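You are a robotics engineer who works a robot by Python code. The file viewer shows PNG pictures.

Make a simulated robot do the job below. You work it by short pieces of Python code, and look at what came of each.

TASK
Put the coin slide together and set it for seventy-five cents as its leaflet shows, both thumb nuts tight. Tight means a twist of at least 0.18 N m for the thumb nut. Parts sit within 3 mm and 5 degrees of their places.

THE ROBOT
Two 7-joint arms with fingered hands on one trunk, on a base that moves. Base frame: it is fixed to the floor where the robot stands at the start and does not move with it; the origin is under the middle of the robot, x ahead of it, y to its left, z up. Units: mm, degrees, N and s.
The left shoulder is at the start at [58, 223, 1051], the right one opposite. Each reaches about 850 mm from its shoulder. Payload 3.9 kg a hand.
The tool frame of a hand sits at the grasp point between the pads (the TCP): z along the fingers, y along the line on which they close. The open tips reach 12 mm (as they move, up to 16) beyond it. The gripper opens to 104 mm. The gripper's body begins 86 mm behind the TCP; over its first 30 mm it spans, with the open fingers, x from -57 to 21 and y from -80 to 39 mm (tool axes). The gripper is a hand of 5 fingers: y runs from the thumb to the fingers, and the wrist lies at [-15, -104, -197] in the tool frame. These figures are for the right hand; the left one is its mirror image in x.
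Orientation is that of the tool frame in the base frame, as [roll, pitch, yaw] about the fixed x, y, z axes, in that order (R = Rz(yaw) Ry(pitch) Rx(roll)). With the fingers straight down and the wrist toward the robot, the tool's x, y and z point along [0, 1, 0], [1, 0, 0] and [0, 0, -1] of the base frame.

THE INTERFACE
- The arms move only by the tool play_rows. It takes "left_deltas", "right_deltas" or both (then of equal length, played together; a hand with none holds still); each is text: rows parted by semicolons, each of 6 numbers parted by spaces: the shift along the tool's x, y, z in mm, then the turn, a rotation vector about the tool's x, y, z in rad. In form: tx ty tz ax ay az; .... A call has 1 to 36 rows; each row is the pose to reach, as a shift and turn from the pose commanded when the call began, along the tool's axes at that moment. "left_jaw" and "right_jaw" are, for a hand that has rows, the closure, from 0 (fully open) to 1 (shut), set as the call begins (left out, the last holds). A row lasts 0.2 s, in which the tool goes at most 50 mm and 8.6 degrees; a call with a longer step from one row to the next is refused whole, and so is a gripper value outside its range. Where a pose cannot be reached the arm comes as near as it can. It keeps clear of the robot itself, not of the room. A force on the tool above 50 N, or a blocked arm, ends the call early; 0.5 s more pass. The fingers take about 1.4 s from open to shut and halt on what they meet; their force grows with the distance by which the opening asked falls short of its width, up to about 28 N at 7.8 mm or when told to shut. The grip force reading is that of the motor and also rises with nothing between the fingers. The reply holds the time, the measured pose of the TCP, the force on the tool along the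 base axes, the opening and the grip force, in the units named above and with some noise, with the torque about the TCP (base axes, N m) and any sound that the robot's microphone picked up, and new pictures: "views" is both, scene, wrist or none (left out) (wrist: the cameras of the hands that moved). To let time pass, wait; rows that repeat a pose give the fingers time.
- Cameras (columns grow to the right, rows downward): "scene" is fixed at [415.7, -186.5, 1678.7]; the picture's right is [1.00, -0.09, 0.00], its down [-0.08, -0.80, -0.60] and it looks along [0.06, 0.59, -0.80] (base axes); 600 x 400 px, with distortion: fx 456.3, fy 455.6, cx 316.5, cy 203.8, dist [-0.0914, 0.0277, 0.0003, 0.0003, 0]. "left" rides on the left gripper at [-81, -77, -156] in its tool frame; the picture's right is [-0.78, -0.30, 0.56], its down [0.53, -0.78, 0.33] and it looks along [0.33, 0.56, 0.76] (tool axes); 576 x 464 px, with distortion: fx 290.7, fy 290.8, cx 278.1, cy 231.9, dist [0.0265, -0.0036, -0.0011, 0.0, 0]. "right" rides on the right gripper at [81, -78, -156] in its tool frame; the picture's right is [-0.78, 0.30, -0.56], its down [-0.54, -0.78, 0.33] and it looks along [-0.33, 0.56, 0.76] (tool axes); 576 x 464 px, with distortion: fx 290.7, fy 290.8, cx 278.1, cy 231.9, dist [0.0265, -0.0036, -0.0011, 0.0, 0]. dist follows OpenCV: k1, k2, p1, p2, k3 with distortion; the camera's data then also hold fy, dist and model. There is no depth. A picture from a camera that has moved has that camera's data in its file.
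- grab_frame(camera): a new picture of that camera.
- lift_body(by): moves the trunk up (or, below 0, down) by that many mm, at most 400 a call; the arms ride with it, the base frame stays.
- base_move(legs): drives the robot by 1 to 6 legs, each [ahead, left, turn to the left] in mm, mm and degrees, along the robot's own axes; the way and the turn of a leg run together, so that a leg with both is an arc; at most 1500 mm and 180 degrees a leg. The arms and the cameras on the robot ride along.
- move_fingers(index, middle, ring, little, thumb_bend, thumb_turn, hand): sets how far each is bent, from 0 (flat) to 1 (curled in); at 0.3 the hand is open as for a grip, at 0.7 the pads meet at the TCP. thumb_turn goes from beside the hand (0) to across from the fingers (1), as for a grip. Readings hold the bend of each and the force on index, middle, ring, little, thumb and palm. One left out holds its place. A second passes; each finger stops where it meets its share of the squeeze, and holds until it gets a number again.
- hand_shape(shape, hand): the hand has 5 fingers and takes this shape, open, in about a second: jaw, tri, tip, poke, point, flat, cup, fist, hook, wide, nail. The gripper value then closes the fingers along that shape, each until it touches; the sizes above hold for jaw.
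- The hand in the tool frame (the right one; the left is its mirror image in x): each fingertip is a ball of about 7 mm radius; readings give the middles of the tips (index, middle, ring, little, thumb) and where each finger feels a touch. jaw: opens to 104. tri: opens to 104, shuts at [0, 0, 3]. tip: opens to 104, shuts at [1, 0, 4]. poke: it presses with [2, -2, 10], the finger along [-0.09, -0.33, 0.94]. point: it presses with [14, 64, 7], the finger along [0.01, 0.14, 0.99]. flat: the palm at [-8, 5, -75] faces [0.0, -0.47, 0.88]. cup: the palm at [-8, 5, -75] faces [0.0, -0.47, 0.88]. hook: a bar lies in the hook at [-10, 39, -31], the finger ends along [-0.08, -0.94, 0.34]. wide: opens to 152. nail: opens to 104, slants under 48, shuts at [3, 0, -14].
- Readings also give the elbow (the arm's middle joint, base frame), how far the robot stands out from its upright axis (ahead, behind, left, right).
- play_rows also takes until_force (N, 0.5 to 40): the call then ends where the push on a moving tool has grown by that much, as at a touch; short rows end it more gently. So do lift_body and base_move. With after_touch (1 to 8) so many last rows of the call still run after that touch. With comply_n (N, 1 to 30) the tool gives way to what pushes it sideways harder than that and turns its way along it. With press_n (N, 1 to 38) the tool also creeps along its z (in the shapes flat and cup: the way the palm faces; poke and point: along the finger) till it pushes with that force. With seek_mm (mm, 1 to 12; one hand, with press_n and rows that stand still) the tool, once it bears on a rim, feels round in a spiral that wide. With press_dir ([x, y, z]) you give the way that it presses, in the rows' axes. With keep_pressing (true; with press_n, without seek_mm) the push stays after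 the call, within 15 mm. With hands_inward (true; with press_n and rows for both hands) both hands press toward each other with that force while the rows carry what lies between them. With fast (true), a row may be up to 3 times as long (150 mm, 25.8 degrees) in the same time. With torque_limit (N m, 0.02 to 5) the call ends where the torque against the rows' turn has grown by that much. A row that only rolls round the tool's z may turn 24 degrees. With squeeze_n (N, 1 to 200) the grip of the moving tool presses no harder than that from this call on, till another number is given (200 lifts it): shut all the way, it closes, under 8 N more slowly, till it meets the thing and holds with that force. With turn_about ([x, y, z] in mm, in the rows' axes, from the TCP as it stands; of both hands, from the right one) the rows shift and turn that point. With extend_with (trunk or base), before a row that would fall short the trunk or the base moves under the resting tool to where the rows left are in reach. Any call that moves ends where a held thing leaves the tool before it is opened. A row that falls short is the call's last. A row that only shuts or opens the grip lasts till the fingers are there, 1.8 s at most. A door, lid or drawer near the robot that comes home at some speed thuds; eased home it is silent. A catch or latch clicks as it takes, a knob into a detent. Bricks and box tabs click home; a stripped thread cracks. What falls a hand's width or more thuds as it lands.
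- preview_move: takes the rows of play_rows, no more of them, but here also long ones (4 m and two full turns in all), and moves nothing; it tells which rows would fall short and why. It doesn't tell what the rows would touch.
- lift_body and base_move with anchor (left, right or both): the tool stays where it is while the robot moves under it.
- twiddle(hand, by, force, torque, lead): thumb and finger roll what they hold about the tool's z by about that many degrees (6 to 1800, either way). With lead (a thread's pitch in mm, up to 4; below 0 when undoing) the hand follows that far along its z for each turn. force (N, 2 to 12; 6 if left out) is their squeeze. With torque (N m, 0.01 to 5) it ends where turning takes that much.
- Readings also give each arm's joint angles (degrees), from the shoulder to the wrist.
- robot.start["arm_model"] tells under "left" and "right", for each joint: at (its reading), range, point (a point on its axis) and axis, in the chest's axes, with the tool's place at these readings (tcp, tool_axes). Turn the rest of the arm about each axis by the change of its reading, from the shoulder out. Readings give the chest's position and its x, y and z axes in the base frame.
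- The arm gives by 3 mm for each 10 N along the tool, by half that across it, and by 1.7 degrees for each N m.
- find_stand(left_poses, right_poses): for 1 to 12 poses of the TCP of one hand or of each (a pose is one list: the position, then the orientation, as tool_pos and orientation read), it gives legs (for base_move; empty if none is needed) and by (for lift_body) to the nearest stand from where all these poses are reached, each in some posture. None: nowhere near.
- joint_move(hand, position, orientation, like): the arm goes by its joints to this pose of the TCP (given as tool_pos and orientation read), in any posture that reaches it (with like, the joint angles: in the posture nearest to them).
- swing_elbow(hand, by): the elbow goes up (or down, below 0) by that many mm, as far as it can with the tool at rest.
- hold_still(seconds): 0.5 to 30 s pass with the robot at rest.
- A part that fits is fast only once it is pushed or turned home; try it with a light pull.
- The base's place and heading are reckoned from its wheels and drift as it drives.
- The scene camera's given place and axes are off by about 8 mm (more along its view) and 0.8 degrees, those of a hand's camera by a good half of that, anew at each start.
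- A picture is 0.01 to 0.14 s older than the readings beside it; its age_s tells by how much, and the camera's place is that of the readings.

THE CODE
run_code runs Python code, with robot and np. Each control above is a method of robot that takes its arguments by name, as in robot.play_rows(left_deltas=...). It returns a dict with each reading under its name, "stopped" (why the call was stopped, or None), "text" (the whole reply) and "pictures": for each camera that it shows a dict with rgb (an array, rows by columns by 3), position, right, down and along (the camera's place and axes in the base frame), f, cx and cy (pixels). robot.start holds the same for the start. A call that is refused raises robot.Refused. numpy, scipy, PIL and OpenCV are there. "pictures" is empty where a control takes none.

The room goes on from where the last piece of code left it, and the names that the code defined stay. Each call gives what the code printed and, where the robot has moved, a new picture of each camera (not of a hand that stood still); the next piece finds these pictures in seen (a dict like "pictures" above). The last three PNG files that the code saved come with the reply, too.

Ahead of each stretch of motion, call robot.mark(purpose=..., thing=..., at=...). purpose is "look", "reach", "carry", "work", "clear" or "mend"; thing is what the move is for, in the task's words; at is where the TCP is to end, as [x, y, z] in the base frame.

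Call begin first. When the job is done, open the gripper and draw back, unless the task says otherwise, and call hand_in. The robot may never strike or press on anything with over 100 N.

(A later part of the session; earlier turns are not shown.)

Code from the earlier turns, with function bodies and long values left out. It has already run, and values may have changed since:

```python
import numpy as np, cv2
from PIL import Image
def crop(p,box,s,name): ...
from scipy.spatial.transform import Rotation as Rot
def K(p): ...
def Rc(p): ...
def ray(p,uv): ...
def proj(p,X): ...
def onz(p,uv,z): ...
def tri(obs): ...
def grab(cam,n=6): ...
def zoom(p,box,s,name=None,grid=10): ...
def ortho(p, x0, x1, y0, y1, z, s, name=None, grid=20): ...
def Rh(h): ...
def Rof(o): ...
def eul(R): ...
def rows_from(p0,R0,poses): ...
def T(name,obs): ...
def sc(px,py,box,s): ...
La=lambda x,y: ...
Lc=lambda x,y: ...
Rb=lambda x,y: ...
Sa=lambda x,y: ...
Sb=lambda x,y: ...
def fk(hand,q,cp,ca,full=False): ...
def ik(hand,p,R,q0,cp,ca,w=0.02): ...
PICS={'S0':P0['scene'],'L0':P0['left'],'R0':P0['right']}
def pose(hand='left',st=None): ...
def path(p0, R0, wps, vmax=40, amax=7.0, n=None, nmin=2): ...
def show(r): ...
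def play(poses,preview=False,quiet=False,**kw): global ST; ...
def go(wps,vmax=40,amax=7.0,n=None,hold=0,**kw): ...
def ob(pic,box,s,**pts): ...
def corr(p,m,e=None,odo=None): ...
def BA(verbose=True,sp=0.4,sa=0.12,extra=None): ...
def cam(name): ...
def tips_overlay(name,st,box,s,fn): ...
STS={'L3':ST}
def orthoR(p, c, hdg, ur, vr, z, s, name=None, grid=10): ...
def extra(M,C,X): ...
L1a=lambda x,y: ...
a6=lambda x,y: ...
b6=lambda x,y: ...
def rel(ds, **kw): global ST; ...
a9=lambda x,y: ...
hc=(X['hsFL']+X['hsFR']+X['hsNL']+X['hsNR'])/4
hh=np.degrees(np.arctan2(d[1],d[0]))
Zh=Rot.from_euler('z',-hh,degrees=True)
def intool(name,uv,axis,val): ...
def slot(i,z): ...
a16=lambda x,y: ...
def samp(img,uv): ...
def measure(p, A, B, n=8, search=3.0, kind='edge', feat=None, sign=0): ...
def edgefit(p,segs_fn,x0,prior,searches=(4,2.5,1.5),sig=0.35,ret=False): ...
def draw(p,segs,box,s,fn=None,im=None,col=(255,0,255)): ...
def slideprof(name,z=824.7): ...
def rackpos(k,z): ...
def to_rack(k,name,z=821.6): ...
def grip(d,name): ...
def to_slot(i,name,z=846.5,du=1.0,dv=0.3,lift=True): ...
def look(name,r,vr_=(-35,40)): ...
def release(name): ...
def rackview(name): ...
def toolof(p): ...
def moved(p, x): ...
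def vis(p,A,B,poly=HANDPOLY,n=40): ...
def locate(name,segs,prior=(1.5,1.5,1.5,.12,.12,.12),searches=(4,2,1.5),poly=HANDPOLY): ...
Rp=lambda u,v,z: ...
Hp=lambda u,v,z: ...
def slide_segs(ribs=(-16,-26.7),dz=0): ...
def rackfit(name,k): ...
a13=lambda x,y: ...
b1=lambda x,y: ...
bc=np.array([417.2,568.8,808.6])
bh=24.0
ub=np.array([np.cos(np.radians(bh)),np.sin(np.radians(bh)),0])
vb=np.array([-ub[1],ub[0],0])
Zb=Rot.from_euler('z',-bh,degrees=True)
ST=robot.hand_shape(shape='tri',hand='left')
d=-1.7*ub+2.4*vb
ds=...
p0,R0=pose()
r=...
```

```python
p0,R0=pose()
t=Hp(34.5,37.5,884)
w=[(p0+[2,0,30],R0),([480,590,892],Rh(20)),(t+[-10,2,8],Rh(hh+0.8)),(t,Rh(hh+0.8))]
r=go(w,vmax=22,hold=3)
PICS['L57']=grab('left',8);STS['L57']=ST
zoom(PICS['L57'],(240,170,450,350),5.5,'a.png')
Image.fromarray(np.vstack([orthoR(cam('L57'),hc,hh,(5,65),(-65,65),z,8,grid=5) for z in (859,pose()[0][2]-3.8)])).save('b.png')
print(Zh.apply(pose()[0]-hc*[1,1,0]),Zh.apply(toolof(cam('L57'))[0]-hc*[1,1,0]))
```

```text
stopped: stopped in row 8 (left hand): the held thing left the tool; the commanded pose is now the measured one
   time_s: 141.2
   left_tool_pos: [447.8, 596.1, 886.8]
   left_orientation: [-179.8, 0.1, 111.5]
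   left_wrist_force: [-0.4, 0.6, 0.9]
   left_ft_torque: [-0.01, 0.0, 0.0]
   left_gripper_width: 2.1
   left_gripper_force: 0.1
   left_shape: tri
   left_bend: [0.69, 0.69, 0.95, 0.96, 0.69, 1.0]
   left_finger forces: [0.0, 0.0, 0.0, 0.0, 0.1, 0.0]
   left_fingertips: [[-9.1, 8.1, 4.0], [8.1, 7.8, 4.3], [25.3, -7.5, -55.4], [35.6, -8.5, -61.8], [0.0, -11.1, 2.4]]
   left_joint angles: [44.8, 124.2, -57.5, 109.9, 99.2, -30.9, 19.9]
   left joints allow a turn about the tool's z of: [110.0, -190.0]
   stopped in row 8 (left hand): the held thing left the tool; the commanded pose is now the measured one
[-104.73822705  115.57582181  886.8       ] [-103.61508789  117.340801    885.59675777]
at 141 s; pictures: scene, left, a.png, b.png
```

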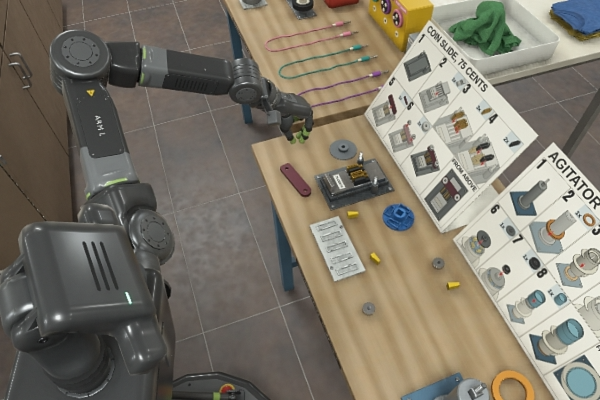

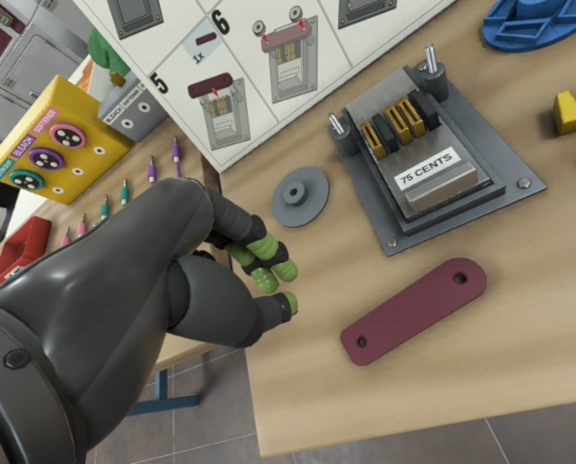

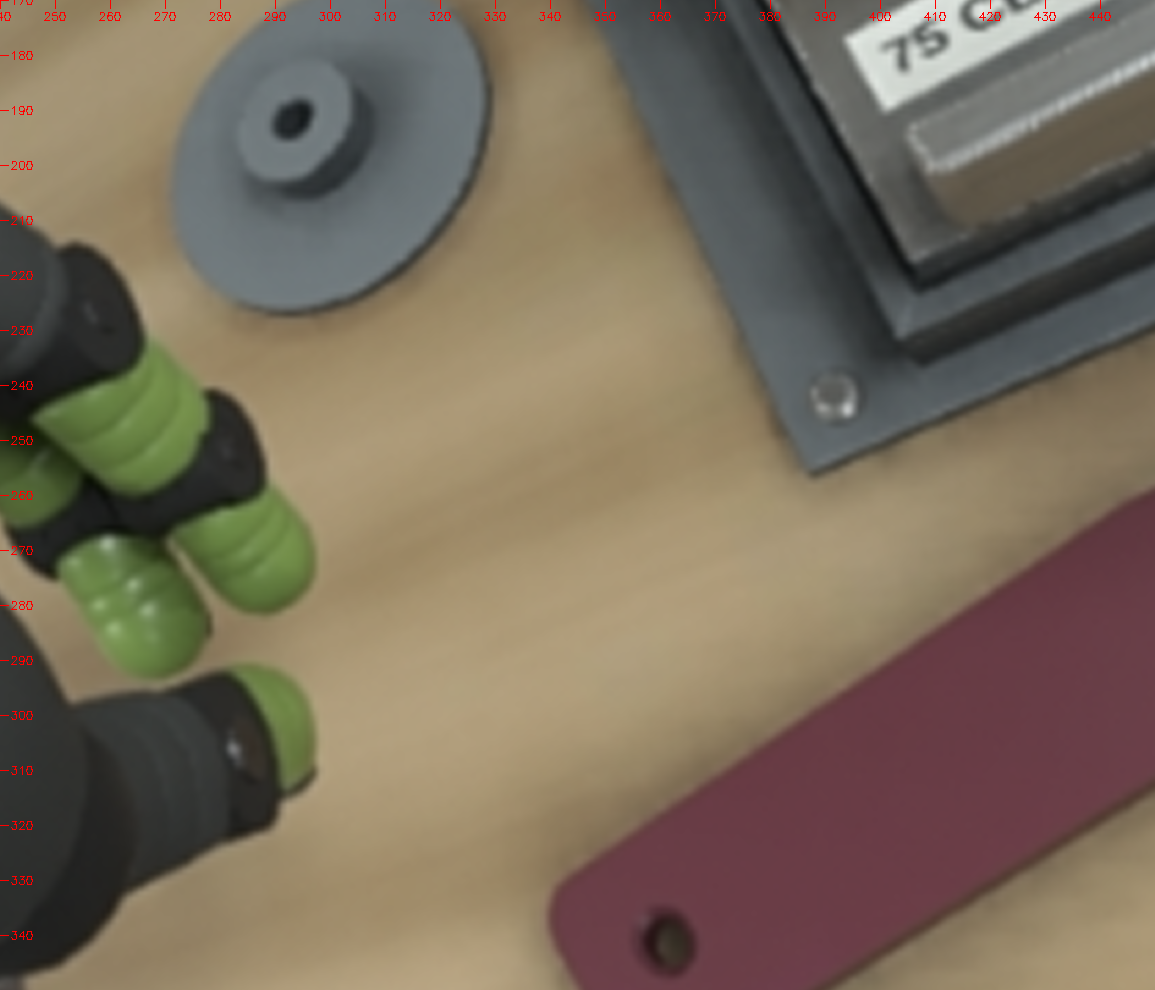

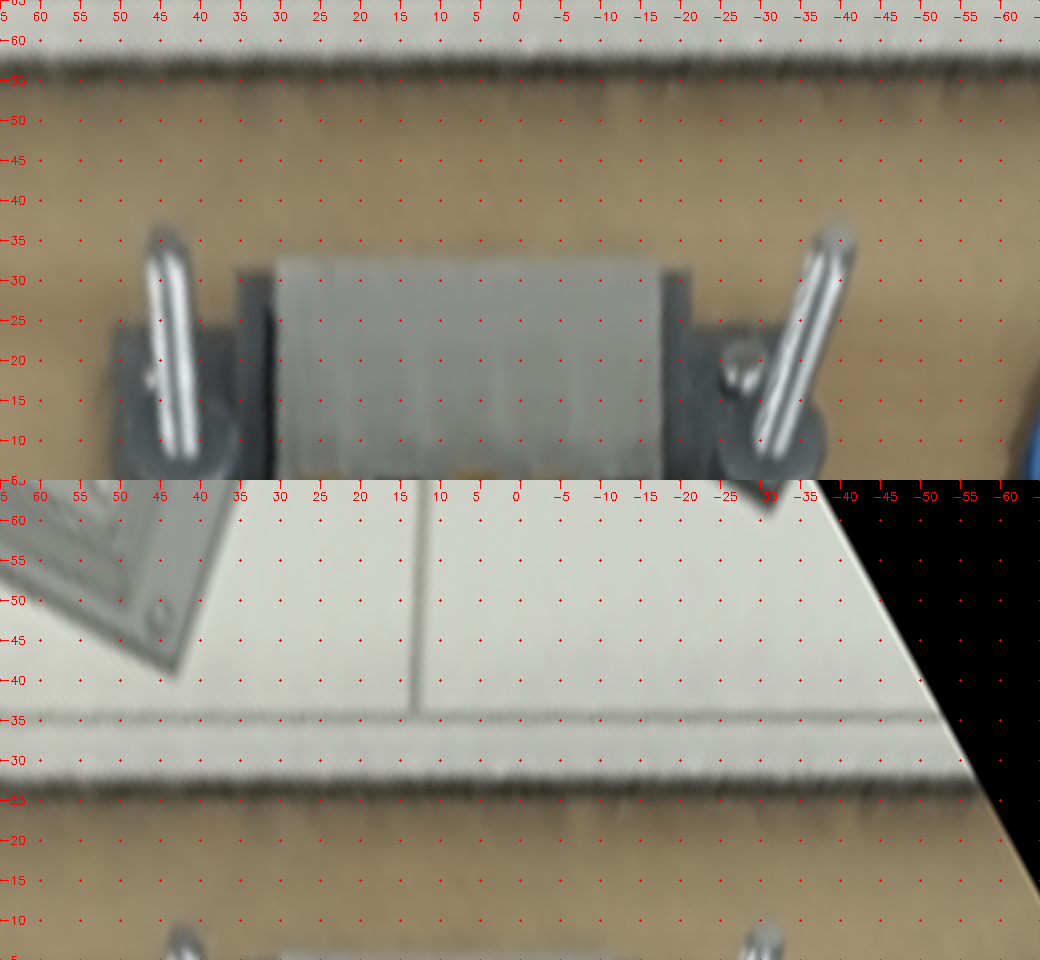

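```python
print(r['text'])
zoom(PICS['L57'],(330,245,500,375),6.5,'a.png')
h2=onz(cam('L57'),[(460.3,277.7),(361,341.5)],808.6);print(h2,np.linalg.norm(h2[0]-h2[1]))
bc=h2.mean(0);bh=np.degrees(np.arctan2(*(h2[1]-h2[0])[1::-1]))-90;print(bc,bh)
PICS['S57']=grab('scene',8)
Image.fromarray(np.vstack([orthoR(cam(n),bc,bh,(-25,25),(-65,65),808.6,8,grid=5) for n in ('L57','S57')])).save('b.png')
```

```text
time_s: 141.2
left_tool_pos: [447.8, 596.1, 886.8]
left_orientation: [-179.8, 0.1, 111.5]
left_wrist_force: [-0.4, 0.6, 0.9]
left_ft_torque: [-0.01, 0.0, 0.0]
left_gripper_width: 2.1
left_gripper_force: 0.1
left_shape: tri
left_bend: [0.69, 0.69, 0.95, 0.96, 0.69, 1.0]
left_finger forces: [0.0, 0.0, 0.0, 0.0, 0.1, 0.0]
left_fingertips: [[-9.1, 8.1, 4.0], [8.1, 7.8, 4.3], [25.3, -7.5, -55.4], [35.6, -8.5, -61.8], [0.0, -11.1, 2.4]]
left_joint angles: [44.8, 124.2, -57.5, 109.9, 99.2, -30.9, 19.9]
left_elbow: [75.3, 503.4, 1197.1]
right_tool_pos: [464.9, -288.6, 1074.5]
right_orientation: [-180.0, 0.1, 90.0]
right_wrist_force: [-0.7, 0.4, -0.1]
right_ft_torque: [0.0, -0.01, -0.01]
right_gripper_width: 103.7
right_gripper_force: 0.1
right_shape: jaw
right_bend: [0.3, 0.3, 0.3, 0.3, 0.3, 0.97]
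right_finger forces: [0.1, 0.0, 0.0, 0.1, 0.1, 0.1]
right_fingertips: [[6.3, 57.6, 3.1], [-11.1, 59.3, 4.1], [-28.2, 58.6, 0.3], [-43.9, 56.6, -19.3], [0.1, -59.0, 2.1]]
right_joint angles: [132.5, 75.4, -73.0, 129.5, -82.3, 100.8, -125.3]
right_elbow: [247.2, -536.1, 1110.0]
left joints allow a turn about the tool's z of: [110.0, -190.0]
trunk travel left (down, up): [-176.0, 215.0]
robot x, y, heading: [109.1, 1.2, 0.2]
stands out: [432.0, 425.0, 663.0, 604.0]
chest position: [123.9, 0.7, 1058.6]
chest axes: [[0.9866, 0.0009, -0.1634], [-0.001, 1.0, -0.0005], [0.1634, 0.0006, 0.9866]]
stopped in row 8 (left hand): the held thing left the tool; the commanded pose is now the measured one
[[458.05782056 498.83912032 808.6       ]
 [418.18855937 572.73923159 808.6       ]] 83.96894921827598
[438.12318996 535.78917596 808.6       ] 28.346952277878472
at 141 s; pictures: a.png, b.png
```

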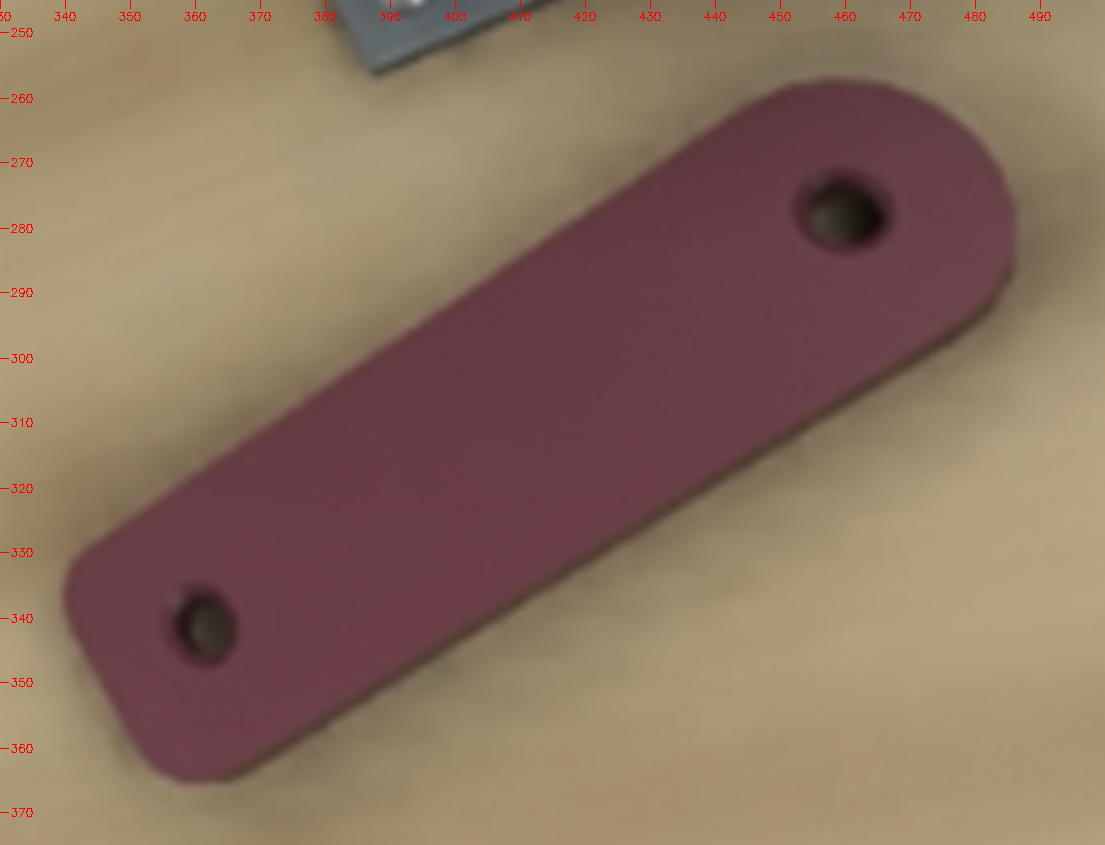

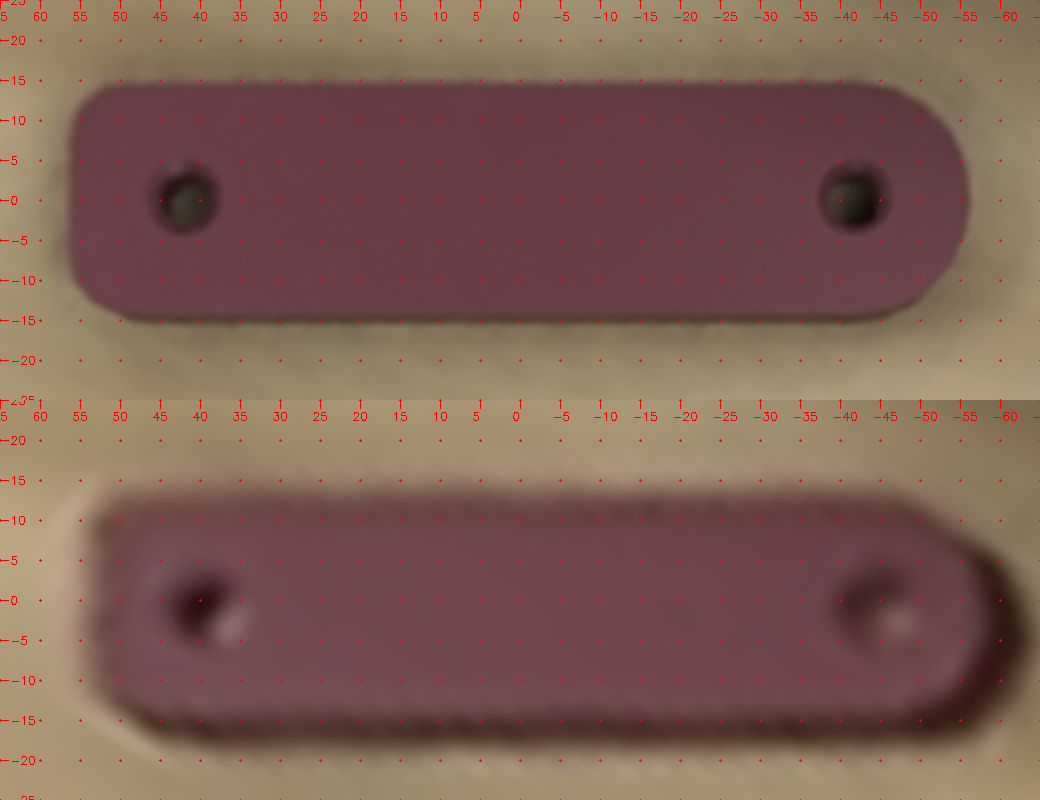

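```python
ub=np.array([np.cos(np.radians(bh)),np.sin(np.radians(bh)),0]);vb=np.array([-ub[1],ub[0],0]);Zb=Rot.from_euler('z',-bh,degrees=True)
t=bc-0.8*ub-0.5*vb; t[2]=824
robot.mark(purpose="mend",thing="bar",at=[float(v) for v in t])
ST=robot.hand_shape(shape='nail',hand='left');print(ST['left_fingertips'],ST['left_gripper_width'])
r=go([(t+[0,4,22],Rh(bh-1)),(t,Rh(bh))],vmax=18,hold=3,left_jaw=0.6)
PICS['L58']=grab('left',8);STS['L58']=ST
tips_overlay('L58',ST,(220,190,420,380),5,'a.png')
Image.fromarray(orthoR(cam('L58'),bc,bh,(-35,35),(-65,65),808.6,8,grid=5)).save('b.png')
print(Zb.apply(pose()[0]-bc),Zb.apply(toolof(cam('L58'))[0]-bc))
```

```text
[[-0.8, 57.9, 3.1], [9.2, -4.3, -46.2], [25.7, -6.8, -54.2], [35.6, -8.5, -61.8], [-0.2, -56.3, 3.2]] 98.7
stopped: None
   time_s: 144.2
   left_tool_pos: [438.9, 535.3, 822.6]
   left_orientation: [-179.9, 0.1, 118.2]
   left_wrist_force: [0.4, 0.4, -1.1]
   left_mean force: [0.11, -0.09, -0.36]
   left_ft_torque: [0.02, 0.0, 0.01]
   left_gripper_width: 42.0
   left_gripper_force: 0.2
   left_shape: nail
   left_bend: [0.64, 0.93, 0.95, 0.96, 0.42, 1.0]
   left_finger forces: [0.0, 0.0, 0.0, 0.0, 0.1, 0.0]
   left_fingertips: [[-2.1, 27.2, -14.1], [9.2, -4.6, -46.9], [25.7, -6.8, -54.2], [36.6, -8.0, -61.7], [-0.8, -27.6, -14.3]]
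   left_joint angles: [42.9, 121.1, -62.4, 124.5, 58.3, -31.7, 66.7]
   left joints allow a turn about the tool's z of: [10.0, -80.0]
[ 0.4513962  -0.79935501 14.        ] [ 1.58504937 -0.15763746 13.24277319]
at 144 s; pictures: scene, left, a.png, b.png
```

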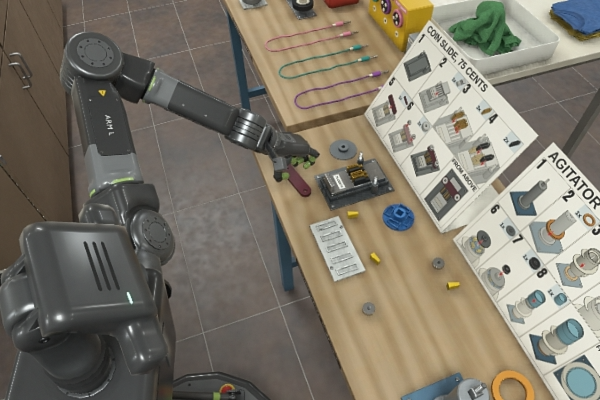

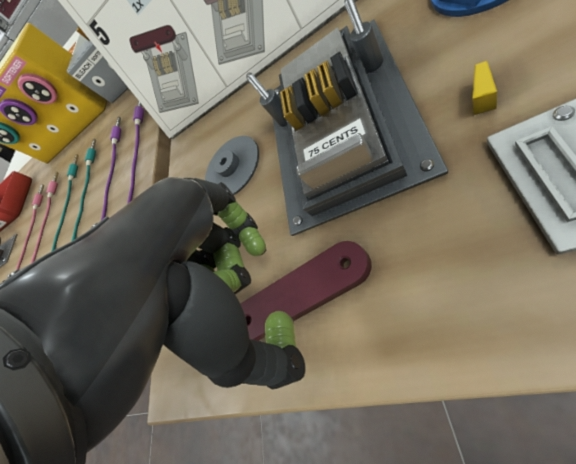

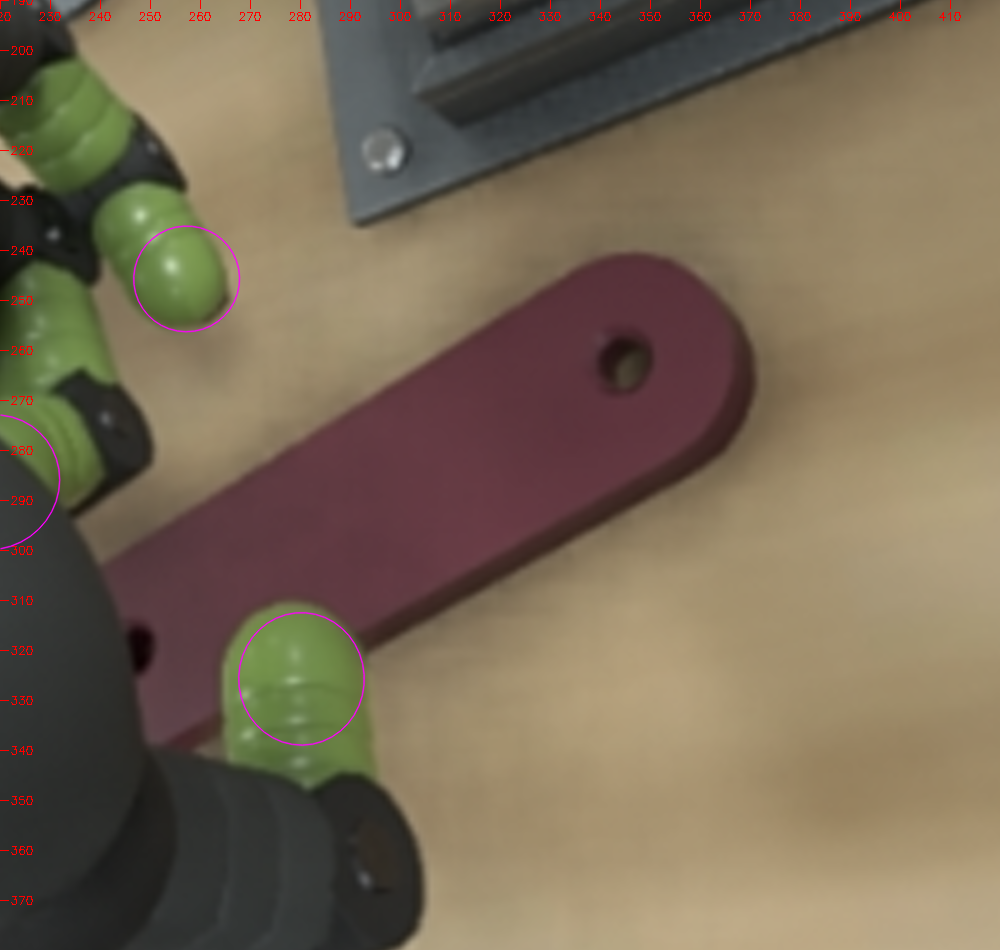

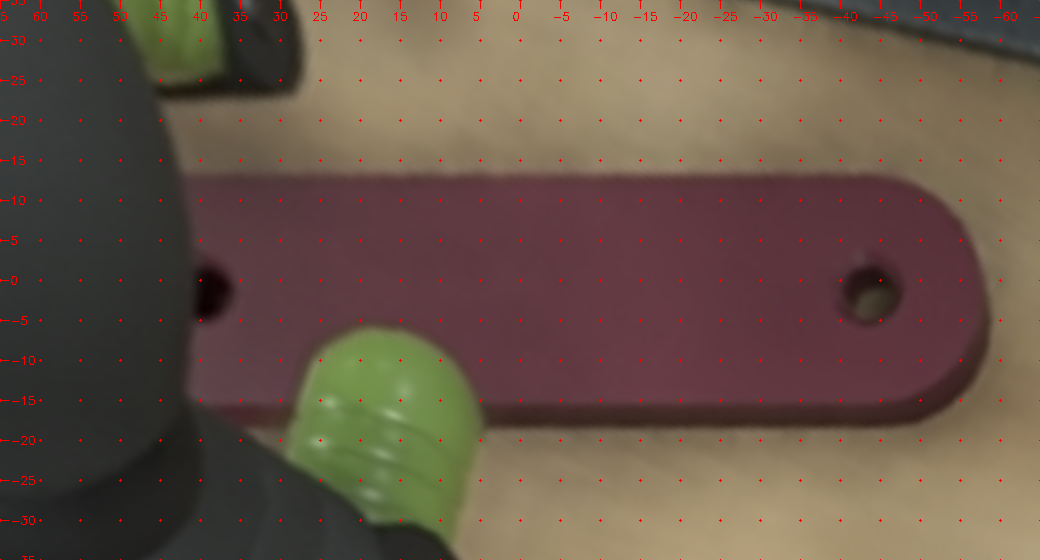

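```python
d=-2.3*ub
p0,R0=pose()
robot.mark(purpose="mend",thing="bar",at=[float(v) for v in p0+d+[0,0,-28]])
r=rel([d*f+[0,0,-z] for f,z in [(0.6,3),(1,8),(1,13),(1,18),(1,21.5),(1,23)]+[(1,z) for z in np.arange(24,33,0.8)]],until_force=2.5)
PICS['L59']=grab('left',8);STS['L59']=ST
tips_overlay('L59',ST,(200,190,400,380),5,'a.png')
Image.fromarray(orthoR(cam('L59'),bc,bh,(-35,35),(-65,65),808.6,8,grid=5)).save('b.png')
print(Zb.apply(pose()[0]-bc),Zb.apply(toolof(cam('L59'))[0]-bc))
```

```text
stopped: stopped in row 18 (left hand): the force on the tool changed by as much as was asked; the commanded pose now lies on the row's line, as far along as the tool got
   time_s: 148.5
   left_tool_pos: [436.7, 536.6, 795.3]
   left_orientation: [180.0, 0.1, 118.2]
   left_wrist_force: [-0.2, -0.5, 1.3]
   left_ft_torque: [-0.02, 0.0, 0.0]
   left_gripper_width: 41.6
   left_gripper_force: 0.2
   left_shape: nail
   left_bend: [0.64, 0.93, 0.95, 0.96, 0.42, 1.0]
   left_finger forces: [1.4, 0.0, 0.1, 0.0, 0.1, 0.0]
   left_fingertips: [[-2.1, 27.2, -14.1], [9.2, -4.6, -46.9], [25.7, -6.8, -54.2], [36.6, -8.0, -61.7], [-0.8, -27.6, -14.3]]
   left_touch: [[-4.2, 24.7, -5.5], -, -, -, -]
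   left_joint angles: [45.1, 117.6, -67.9, 124.2, 49.4, -31.8, 72.3]
   left joints allow a turn about the tool's z of: [20.0, -100.0]
   stopped in row 18 (left hand): the force on the tool changed by as much as was asked; the commanded pose now lies on the row's line, as far along as the tool got
[ -0.86754618   1.38934118 -13.3       ] [ -2.91197395   0.83728857 -14.88946699]
at 148 s; pictures: scene, left, a.png, b.png
```

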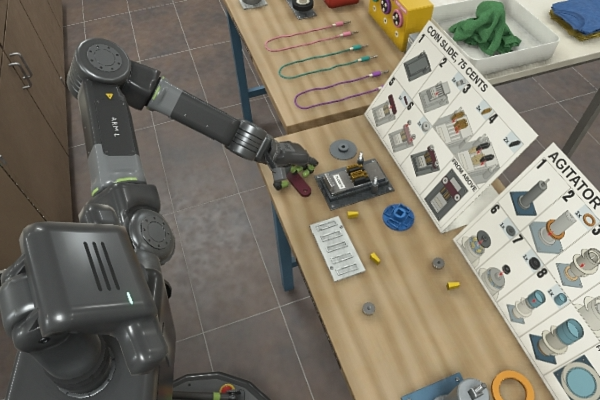

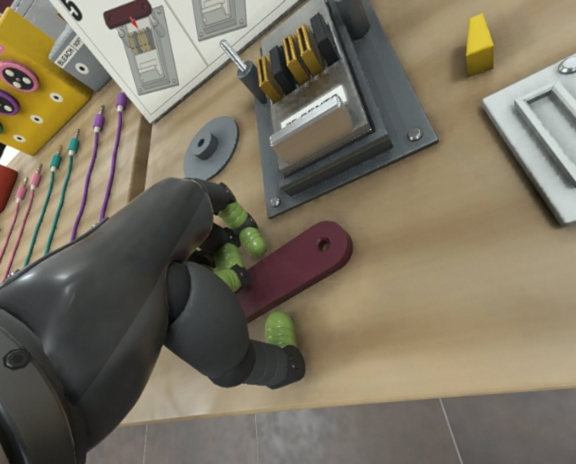

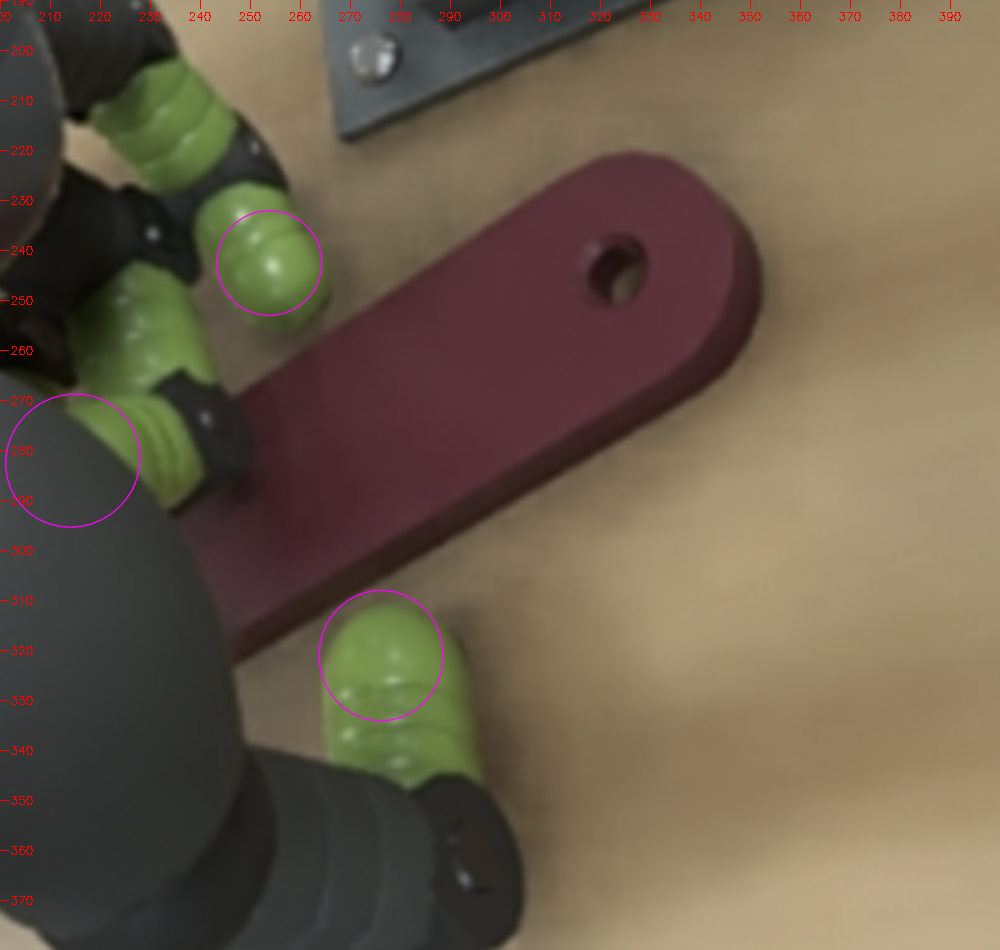

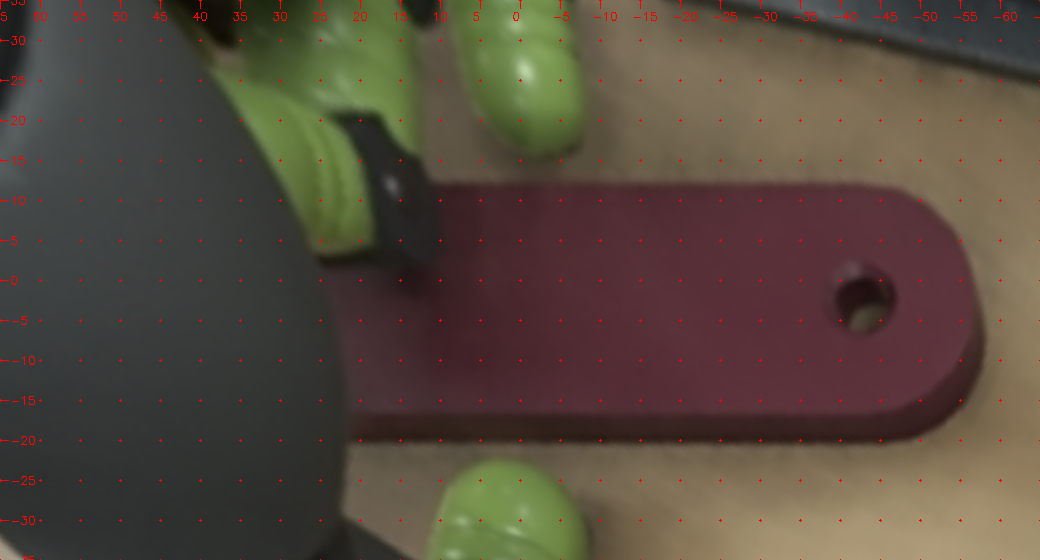

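```python
r=robot.play_rows(left_deltas="0 0 0 0 0 0; 0 0 0 0 0 0; 0 0 0 0 0 0; 0 0 0 0 0 0",left_jaw=1.0,squeeze_n=7,press_n=3);ST=r;show(r)
PICS['L60']=grab('left',8);STS['L60']=ST
zoom(PICS['L60'],(200,190,400,380),5,'a.png')
Image.fromarray(orthoR(cam('L60'),bc,bh,(-35,35),(-65,65),808.6,8,grid=5)).save('b.png')
```

```text
stopped: None
   time_s: 150.8
   left_tool_pos: [436.4, 535.0, 793.9]
   left_orientation: [180.0, 0.1, 118.1]
   left_wrist_force: [-1.7, -0.4, 3.1]
   left_mean force: [-0.7, -0.33, 3.4]
   left_ft_torque: [-0.02, -0.03, -0.02]
   left_gripper_width: 23.7
   left_gripper_force: 7.1
   left_shape: nail
   left_bend: [0.72, 1.0, 1.0, 1.0, 0.5, 1.0]
   left_finger forces: [9.8, 0.0, 0.1, 0.0, 9.2, 0.1]
   left_fingertips: [[-3.1, 18.2, -14.3], [9.1, -3.7, -58.1], [25.2, -5.7, -64.0], [35.5, -6.6, -69.9], [-1.7, -21.1, -15.2]]
   left_touch: [[-0.4, 14.1, -10.2], -, -, -, [-0.5, -16.7, -12.2]]
   left_joint angles: [45.1, 117.6, -68.1, 124.1, 49.3, -31.6, 72.3]
   left joints allow a turn about the tool's z of: [20.0, -100.0]
at 151 s; pictures: scene, left, a.png, b.png
```

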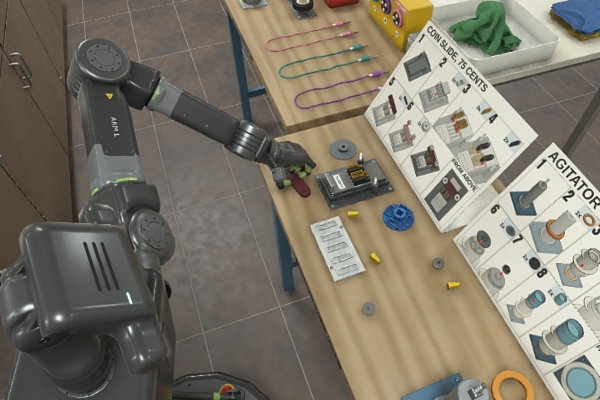

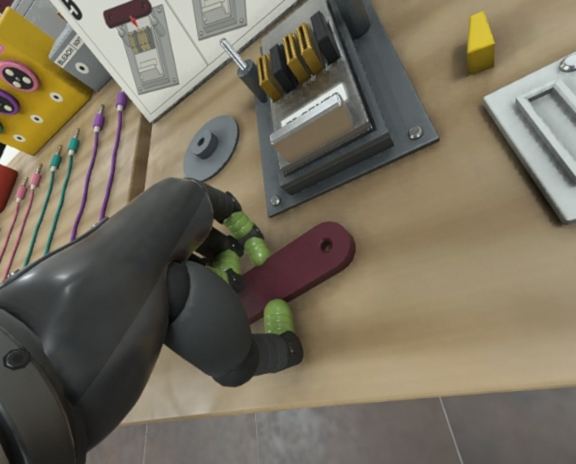

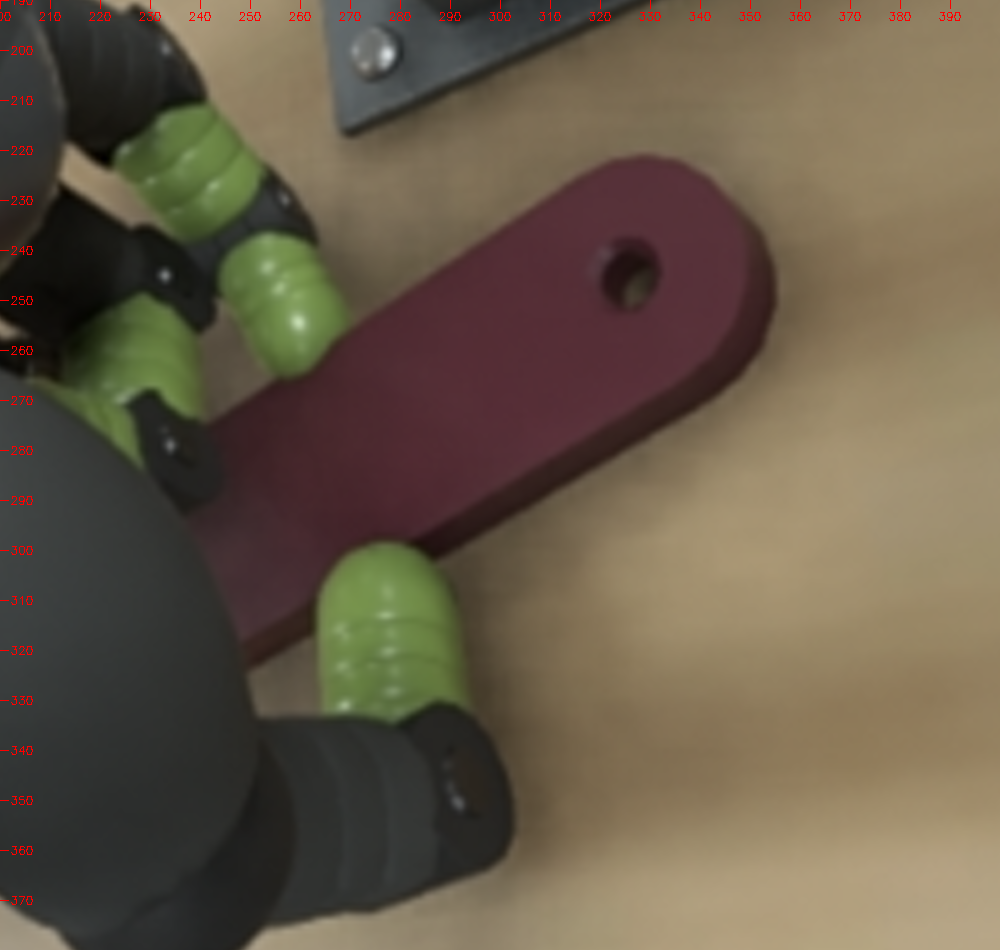

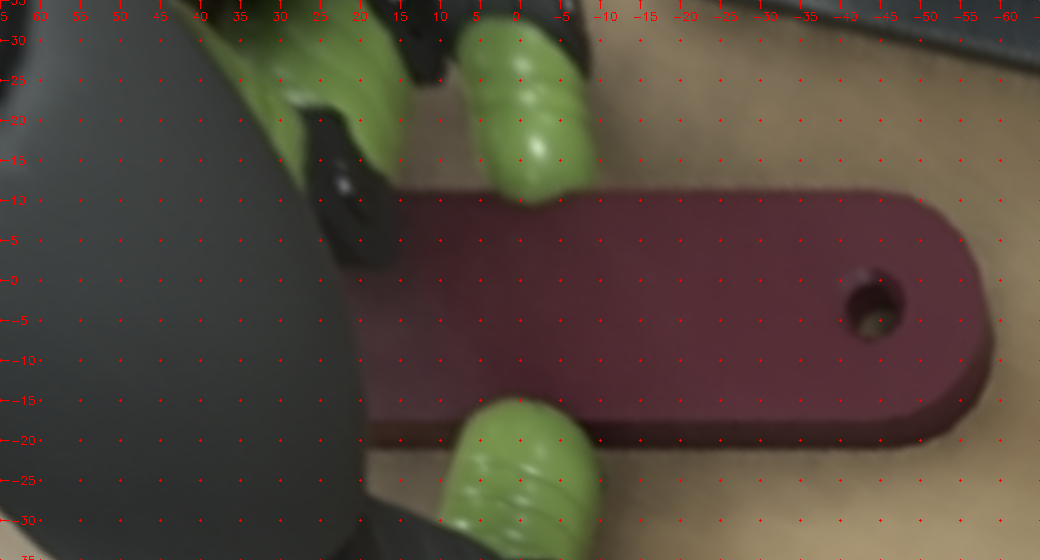

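```python
robot.mark(purpose="carry",thing="bar",at=[float(v) for v in Hp(34.5,1,866)])
r=rel([[0,0,4],[0,0,11],[0,0,16]])
PICS['L61']=grab('left',8);STS['L61']=ST
Image.fromarray(np.hstack([zoom(PICS[n],(225,205,365,345),5) for n in ('L60','L61')])).save('a.png')
```

```text
stopped: None
   time_s: 151.9
   left_tool_pos: [436.2, 536.6, 809.5]
   left_orientation: [-179.9, 0.1, 118.1]
   left_wrist_force: [0.3, 0.0, -1.3]
   left_ft_torque: [-0.03, 0.0, 0.02]
   left_gripper_width: 23.2
   left_gripper_force: 7.3
   left_shape: nail
   left_bend: [0.72, 1.0, 1.0, 1.0, 0.5, 1.0]
   left_finger forces: [7.6, 0.0, 0.0, 0.0, 7.6, 0.0]
   left_fingertips: [[-2.1, 19.0, -13.3], [9.1, -3.7, -58.1], [25.6, -4.8, -65.5], [37.7, -5.4, -70.0], [-1.7, -21.1, -15.2]]
   left_touch: [[-1.7, 14.3, -11.0], -, -, -, [-1.4, -15.0, -12.1]]
   left_joint angles: [43.8, 119.9, -65.1, 124.6, 54.0, -31.5, 69.5]
   left joints allow a turn about the tool's z of: [20.0, -90.0]
at 152 s; pictures: scene, left, a.png
```

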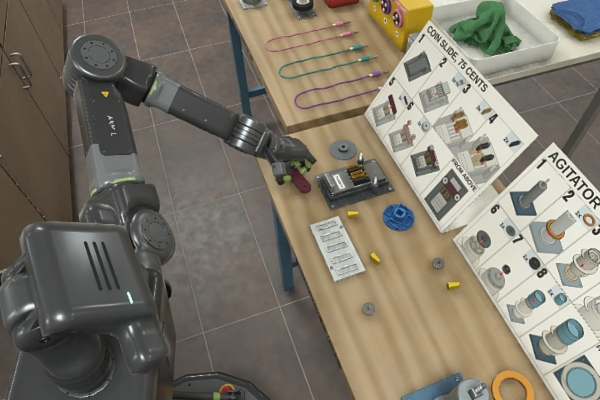

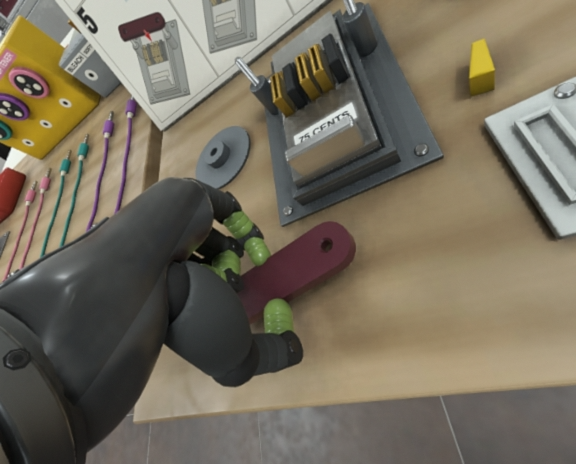

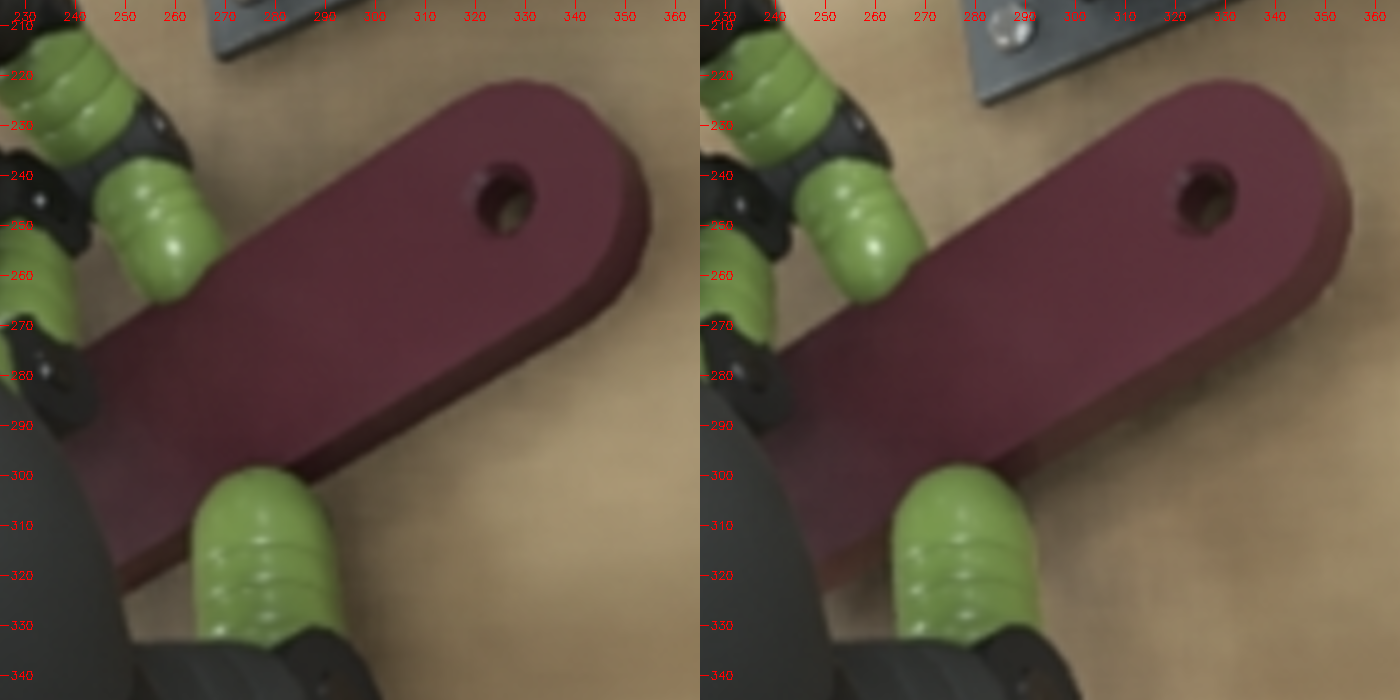

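```python
p0,R0=pose()
t=Hp(33.8,2.0,858.5)
w=[(p0+[2,0,25],R0),([490,530,864],Rh(23)),(t+[-14,-2,7],Rh(hh+0.5)),(t+[0,0,3],Rh(hh))]
ps=path(p0,R0,w,vmax=20)+[(t+[0,0,1],Rh(hh))]+[(t,Rh(hh))]*3
r=play(ps)
PICS['L62']=grab('left',8);STS['L62']=ST
zoom(PICS['L62'],(225,190,405,350),6,'a.png')
Image.fromarray(np.vstack([orthoR(cam('L62'),hc,hh,(0,65),(-65,65),z,8,grid=5) for z in (859,toolof(cam('L62'))[0][2]+14.3)])).save('b.png')
print(Zh.apply(pose()[0]-hc*[1,1,0]),Zh.apply(toolof(cam('L62'))[0]-hc*[1,1,0]))
```

```text
stopped: None
   time_s: 155.8
   left_tool_pos: [612.1, 522.2, 857.1]
   left_orientation: [179.8, -0.4, 105.3]
   left_wrist_force: [-0.5, -0.4, 0.5]
   left_mean force: [0.02, 0.01, -0.54]
   left_ft_torque: [0.03, 0.0, 0.02]
   left_gripper_width: 23.2
   left_gripper_force: 7.3
   left_shape: nail
   left_bend: [0.71, 1.0, 1.0, 1.0, 0.5, 1.0]
   left_finger forces: [7.1, 0.0, 0.0, 0.0, 7.1, 0.1]
   left_fingertips: [[-2.1, 19.0, -13.3], [9.1, -3.7, -58.1], [25.6, -4.8, -65.5], [37.7, -5.4, -70.0], [-1.7, -21.1, -15.2]]
   left_touch: [[-1.0, 14.0, -11.0], -, -, -, [0.4, -15.1, -12.2]]
   left_joint angles: [33.6, 77.8, -13.3, 97.7, 63.7, -69.1, 26.9]
   left joints allow a turn about the tool's z of: [110.0, -160.0]
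[ 34.73494814   1.54541621 857.1       ] [ 34.69821879   3.7610553  857.30047214]
at 156 s; pictures: scene, left, a.png, b.png
```

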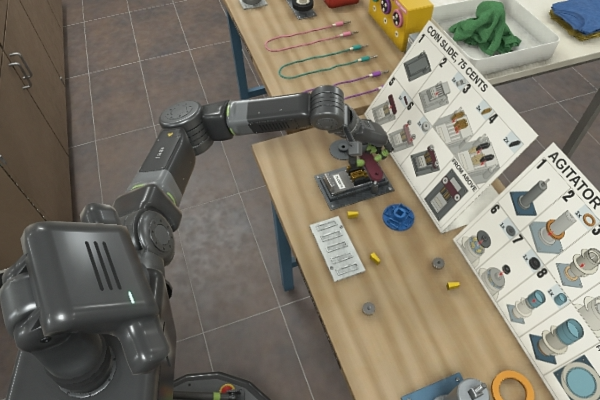

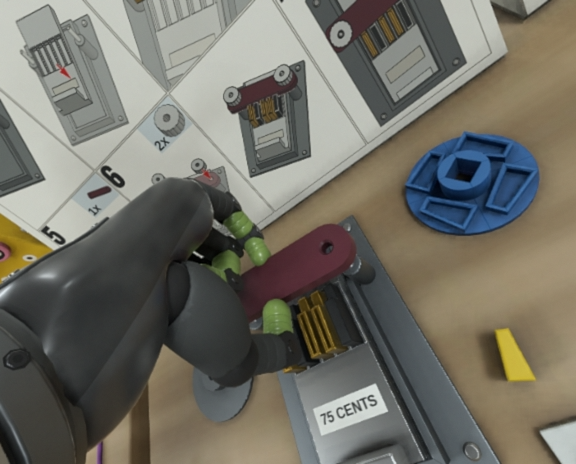

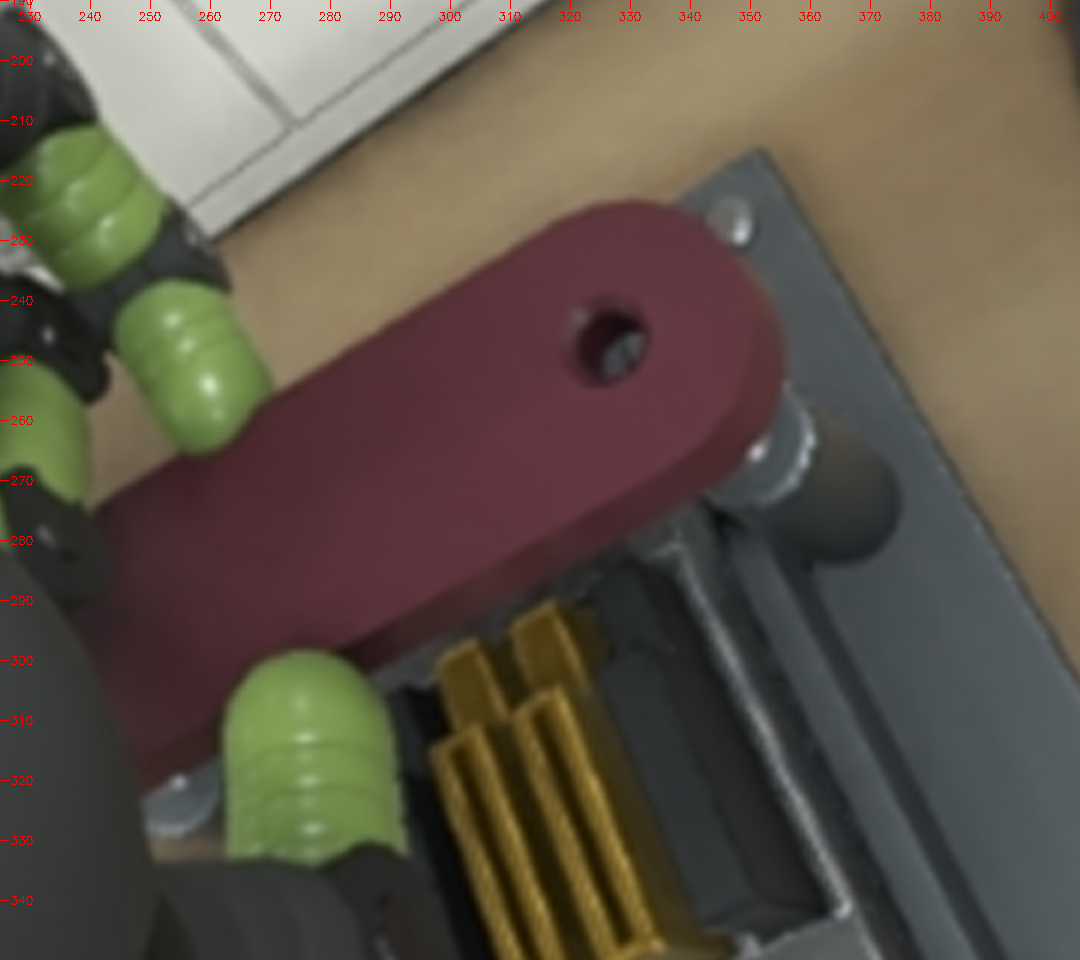

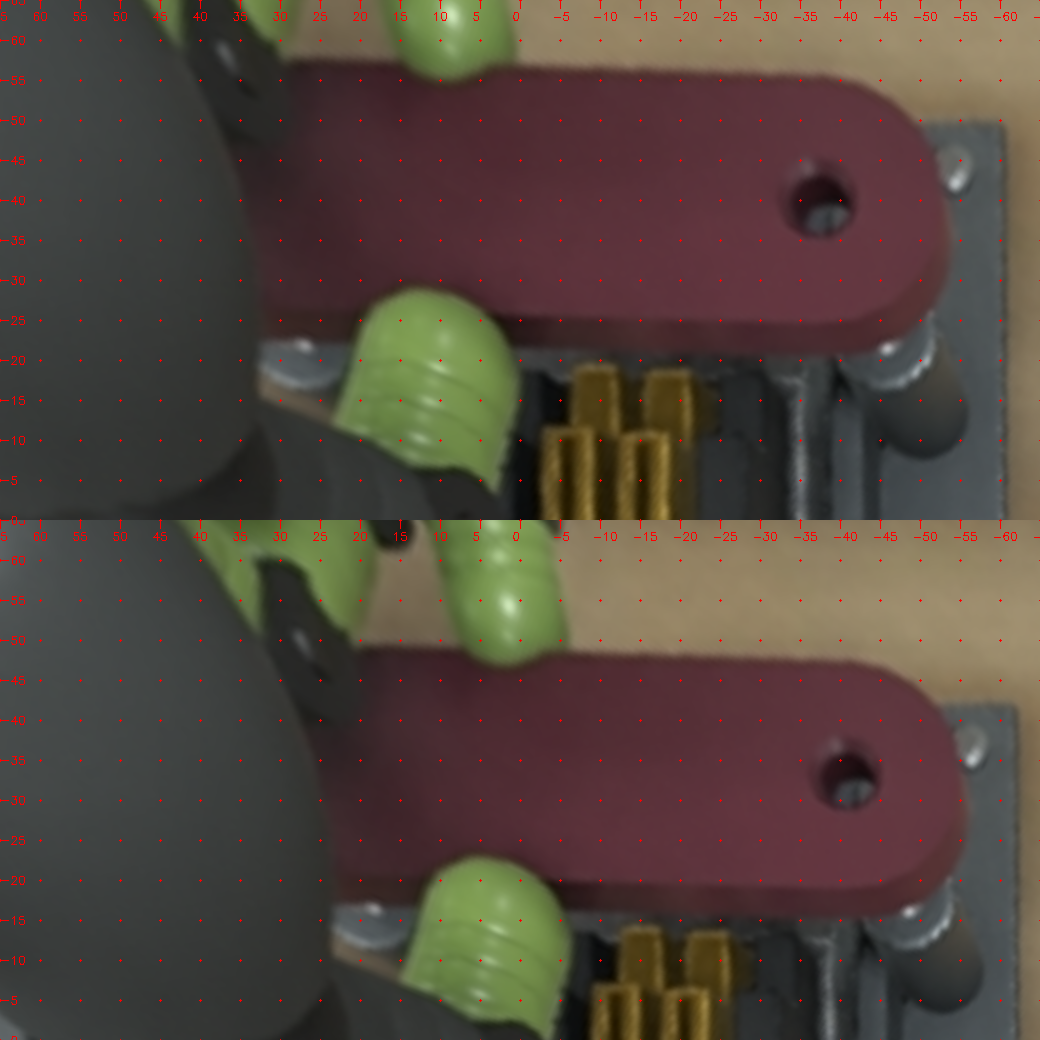

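```python
import inspect
PICS['L63']=grab('left',10); STS['L63']=ST
zoom(PICS['L63'],(0,0,576,464),1.8,'a.png',grid=50)
zoom(PICS['L63'],(200,170,420,380),5,'b.png',grid=10)
print(toolof(cam('L63'))[0])
```

```text
[611.48917134 524.33009249 857.30047214]
at 156 s; pictures: a.png, b.png
```

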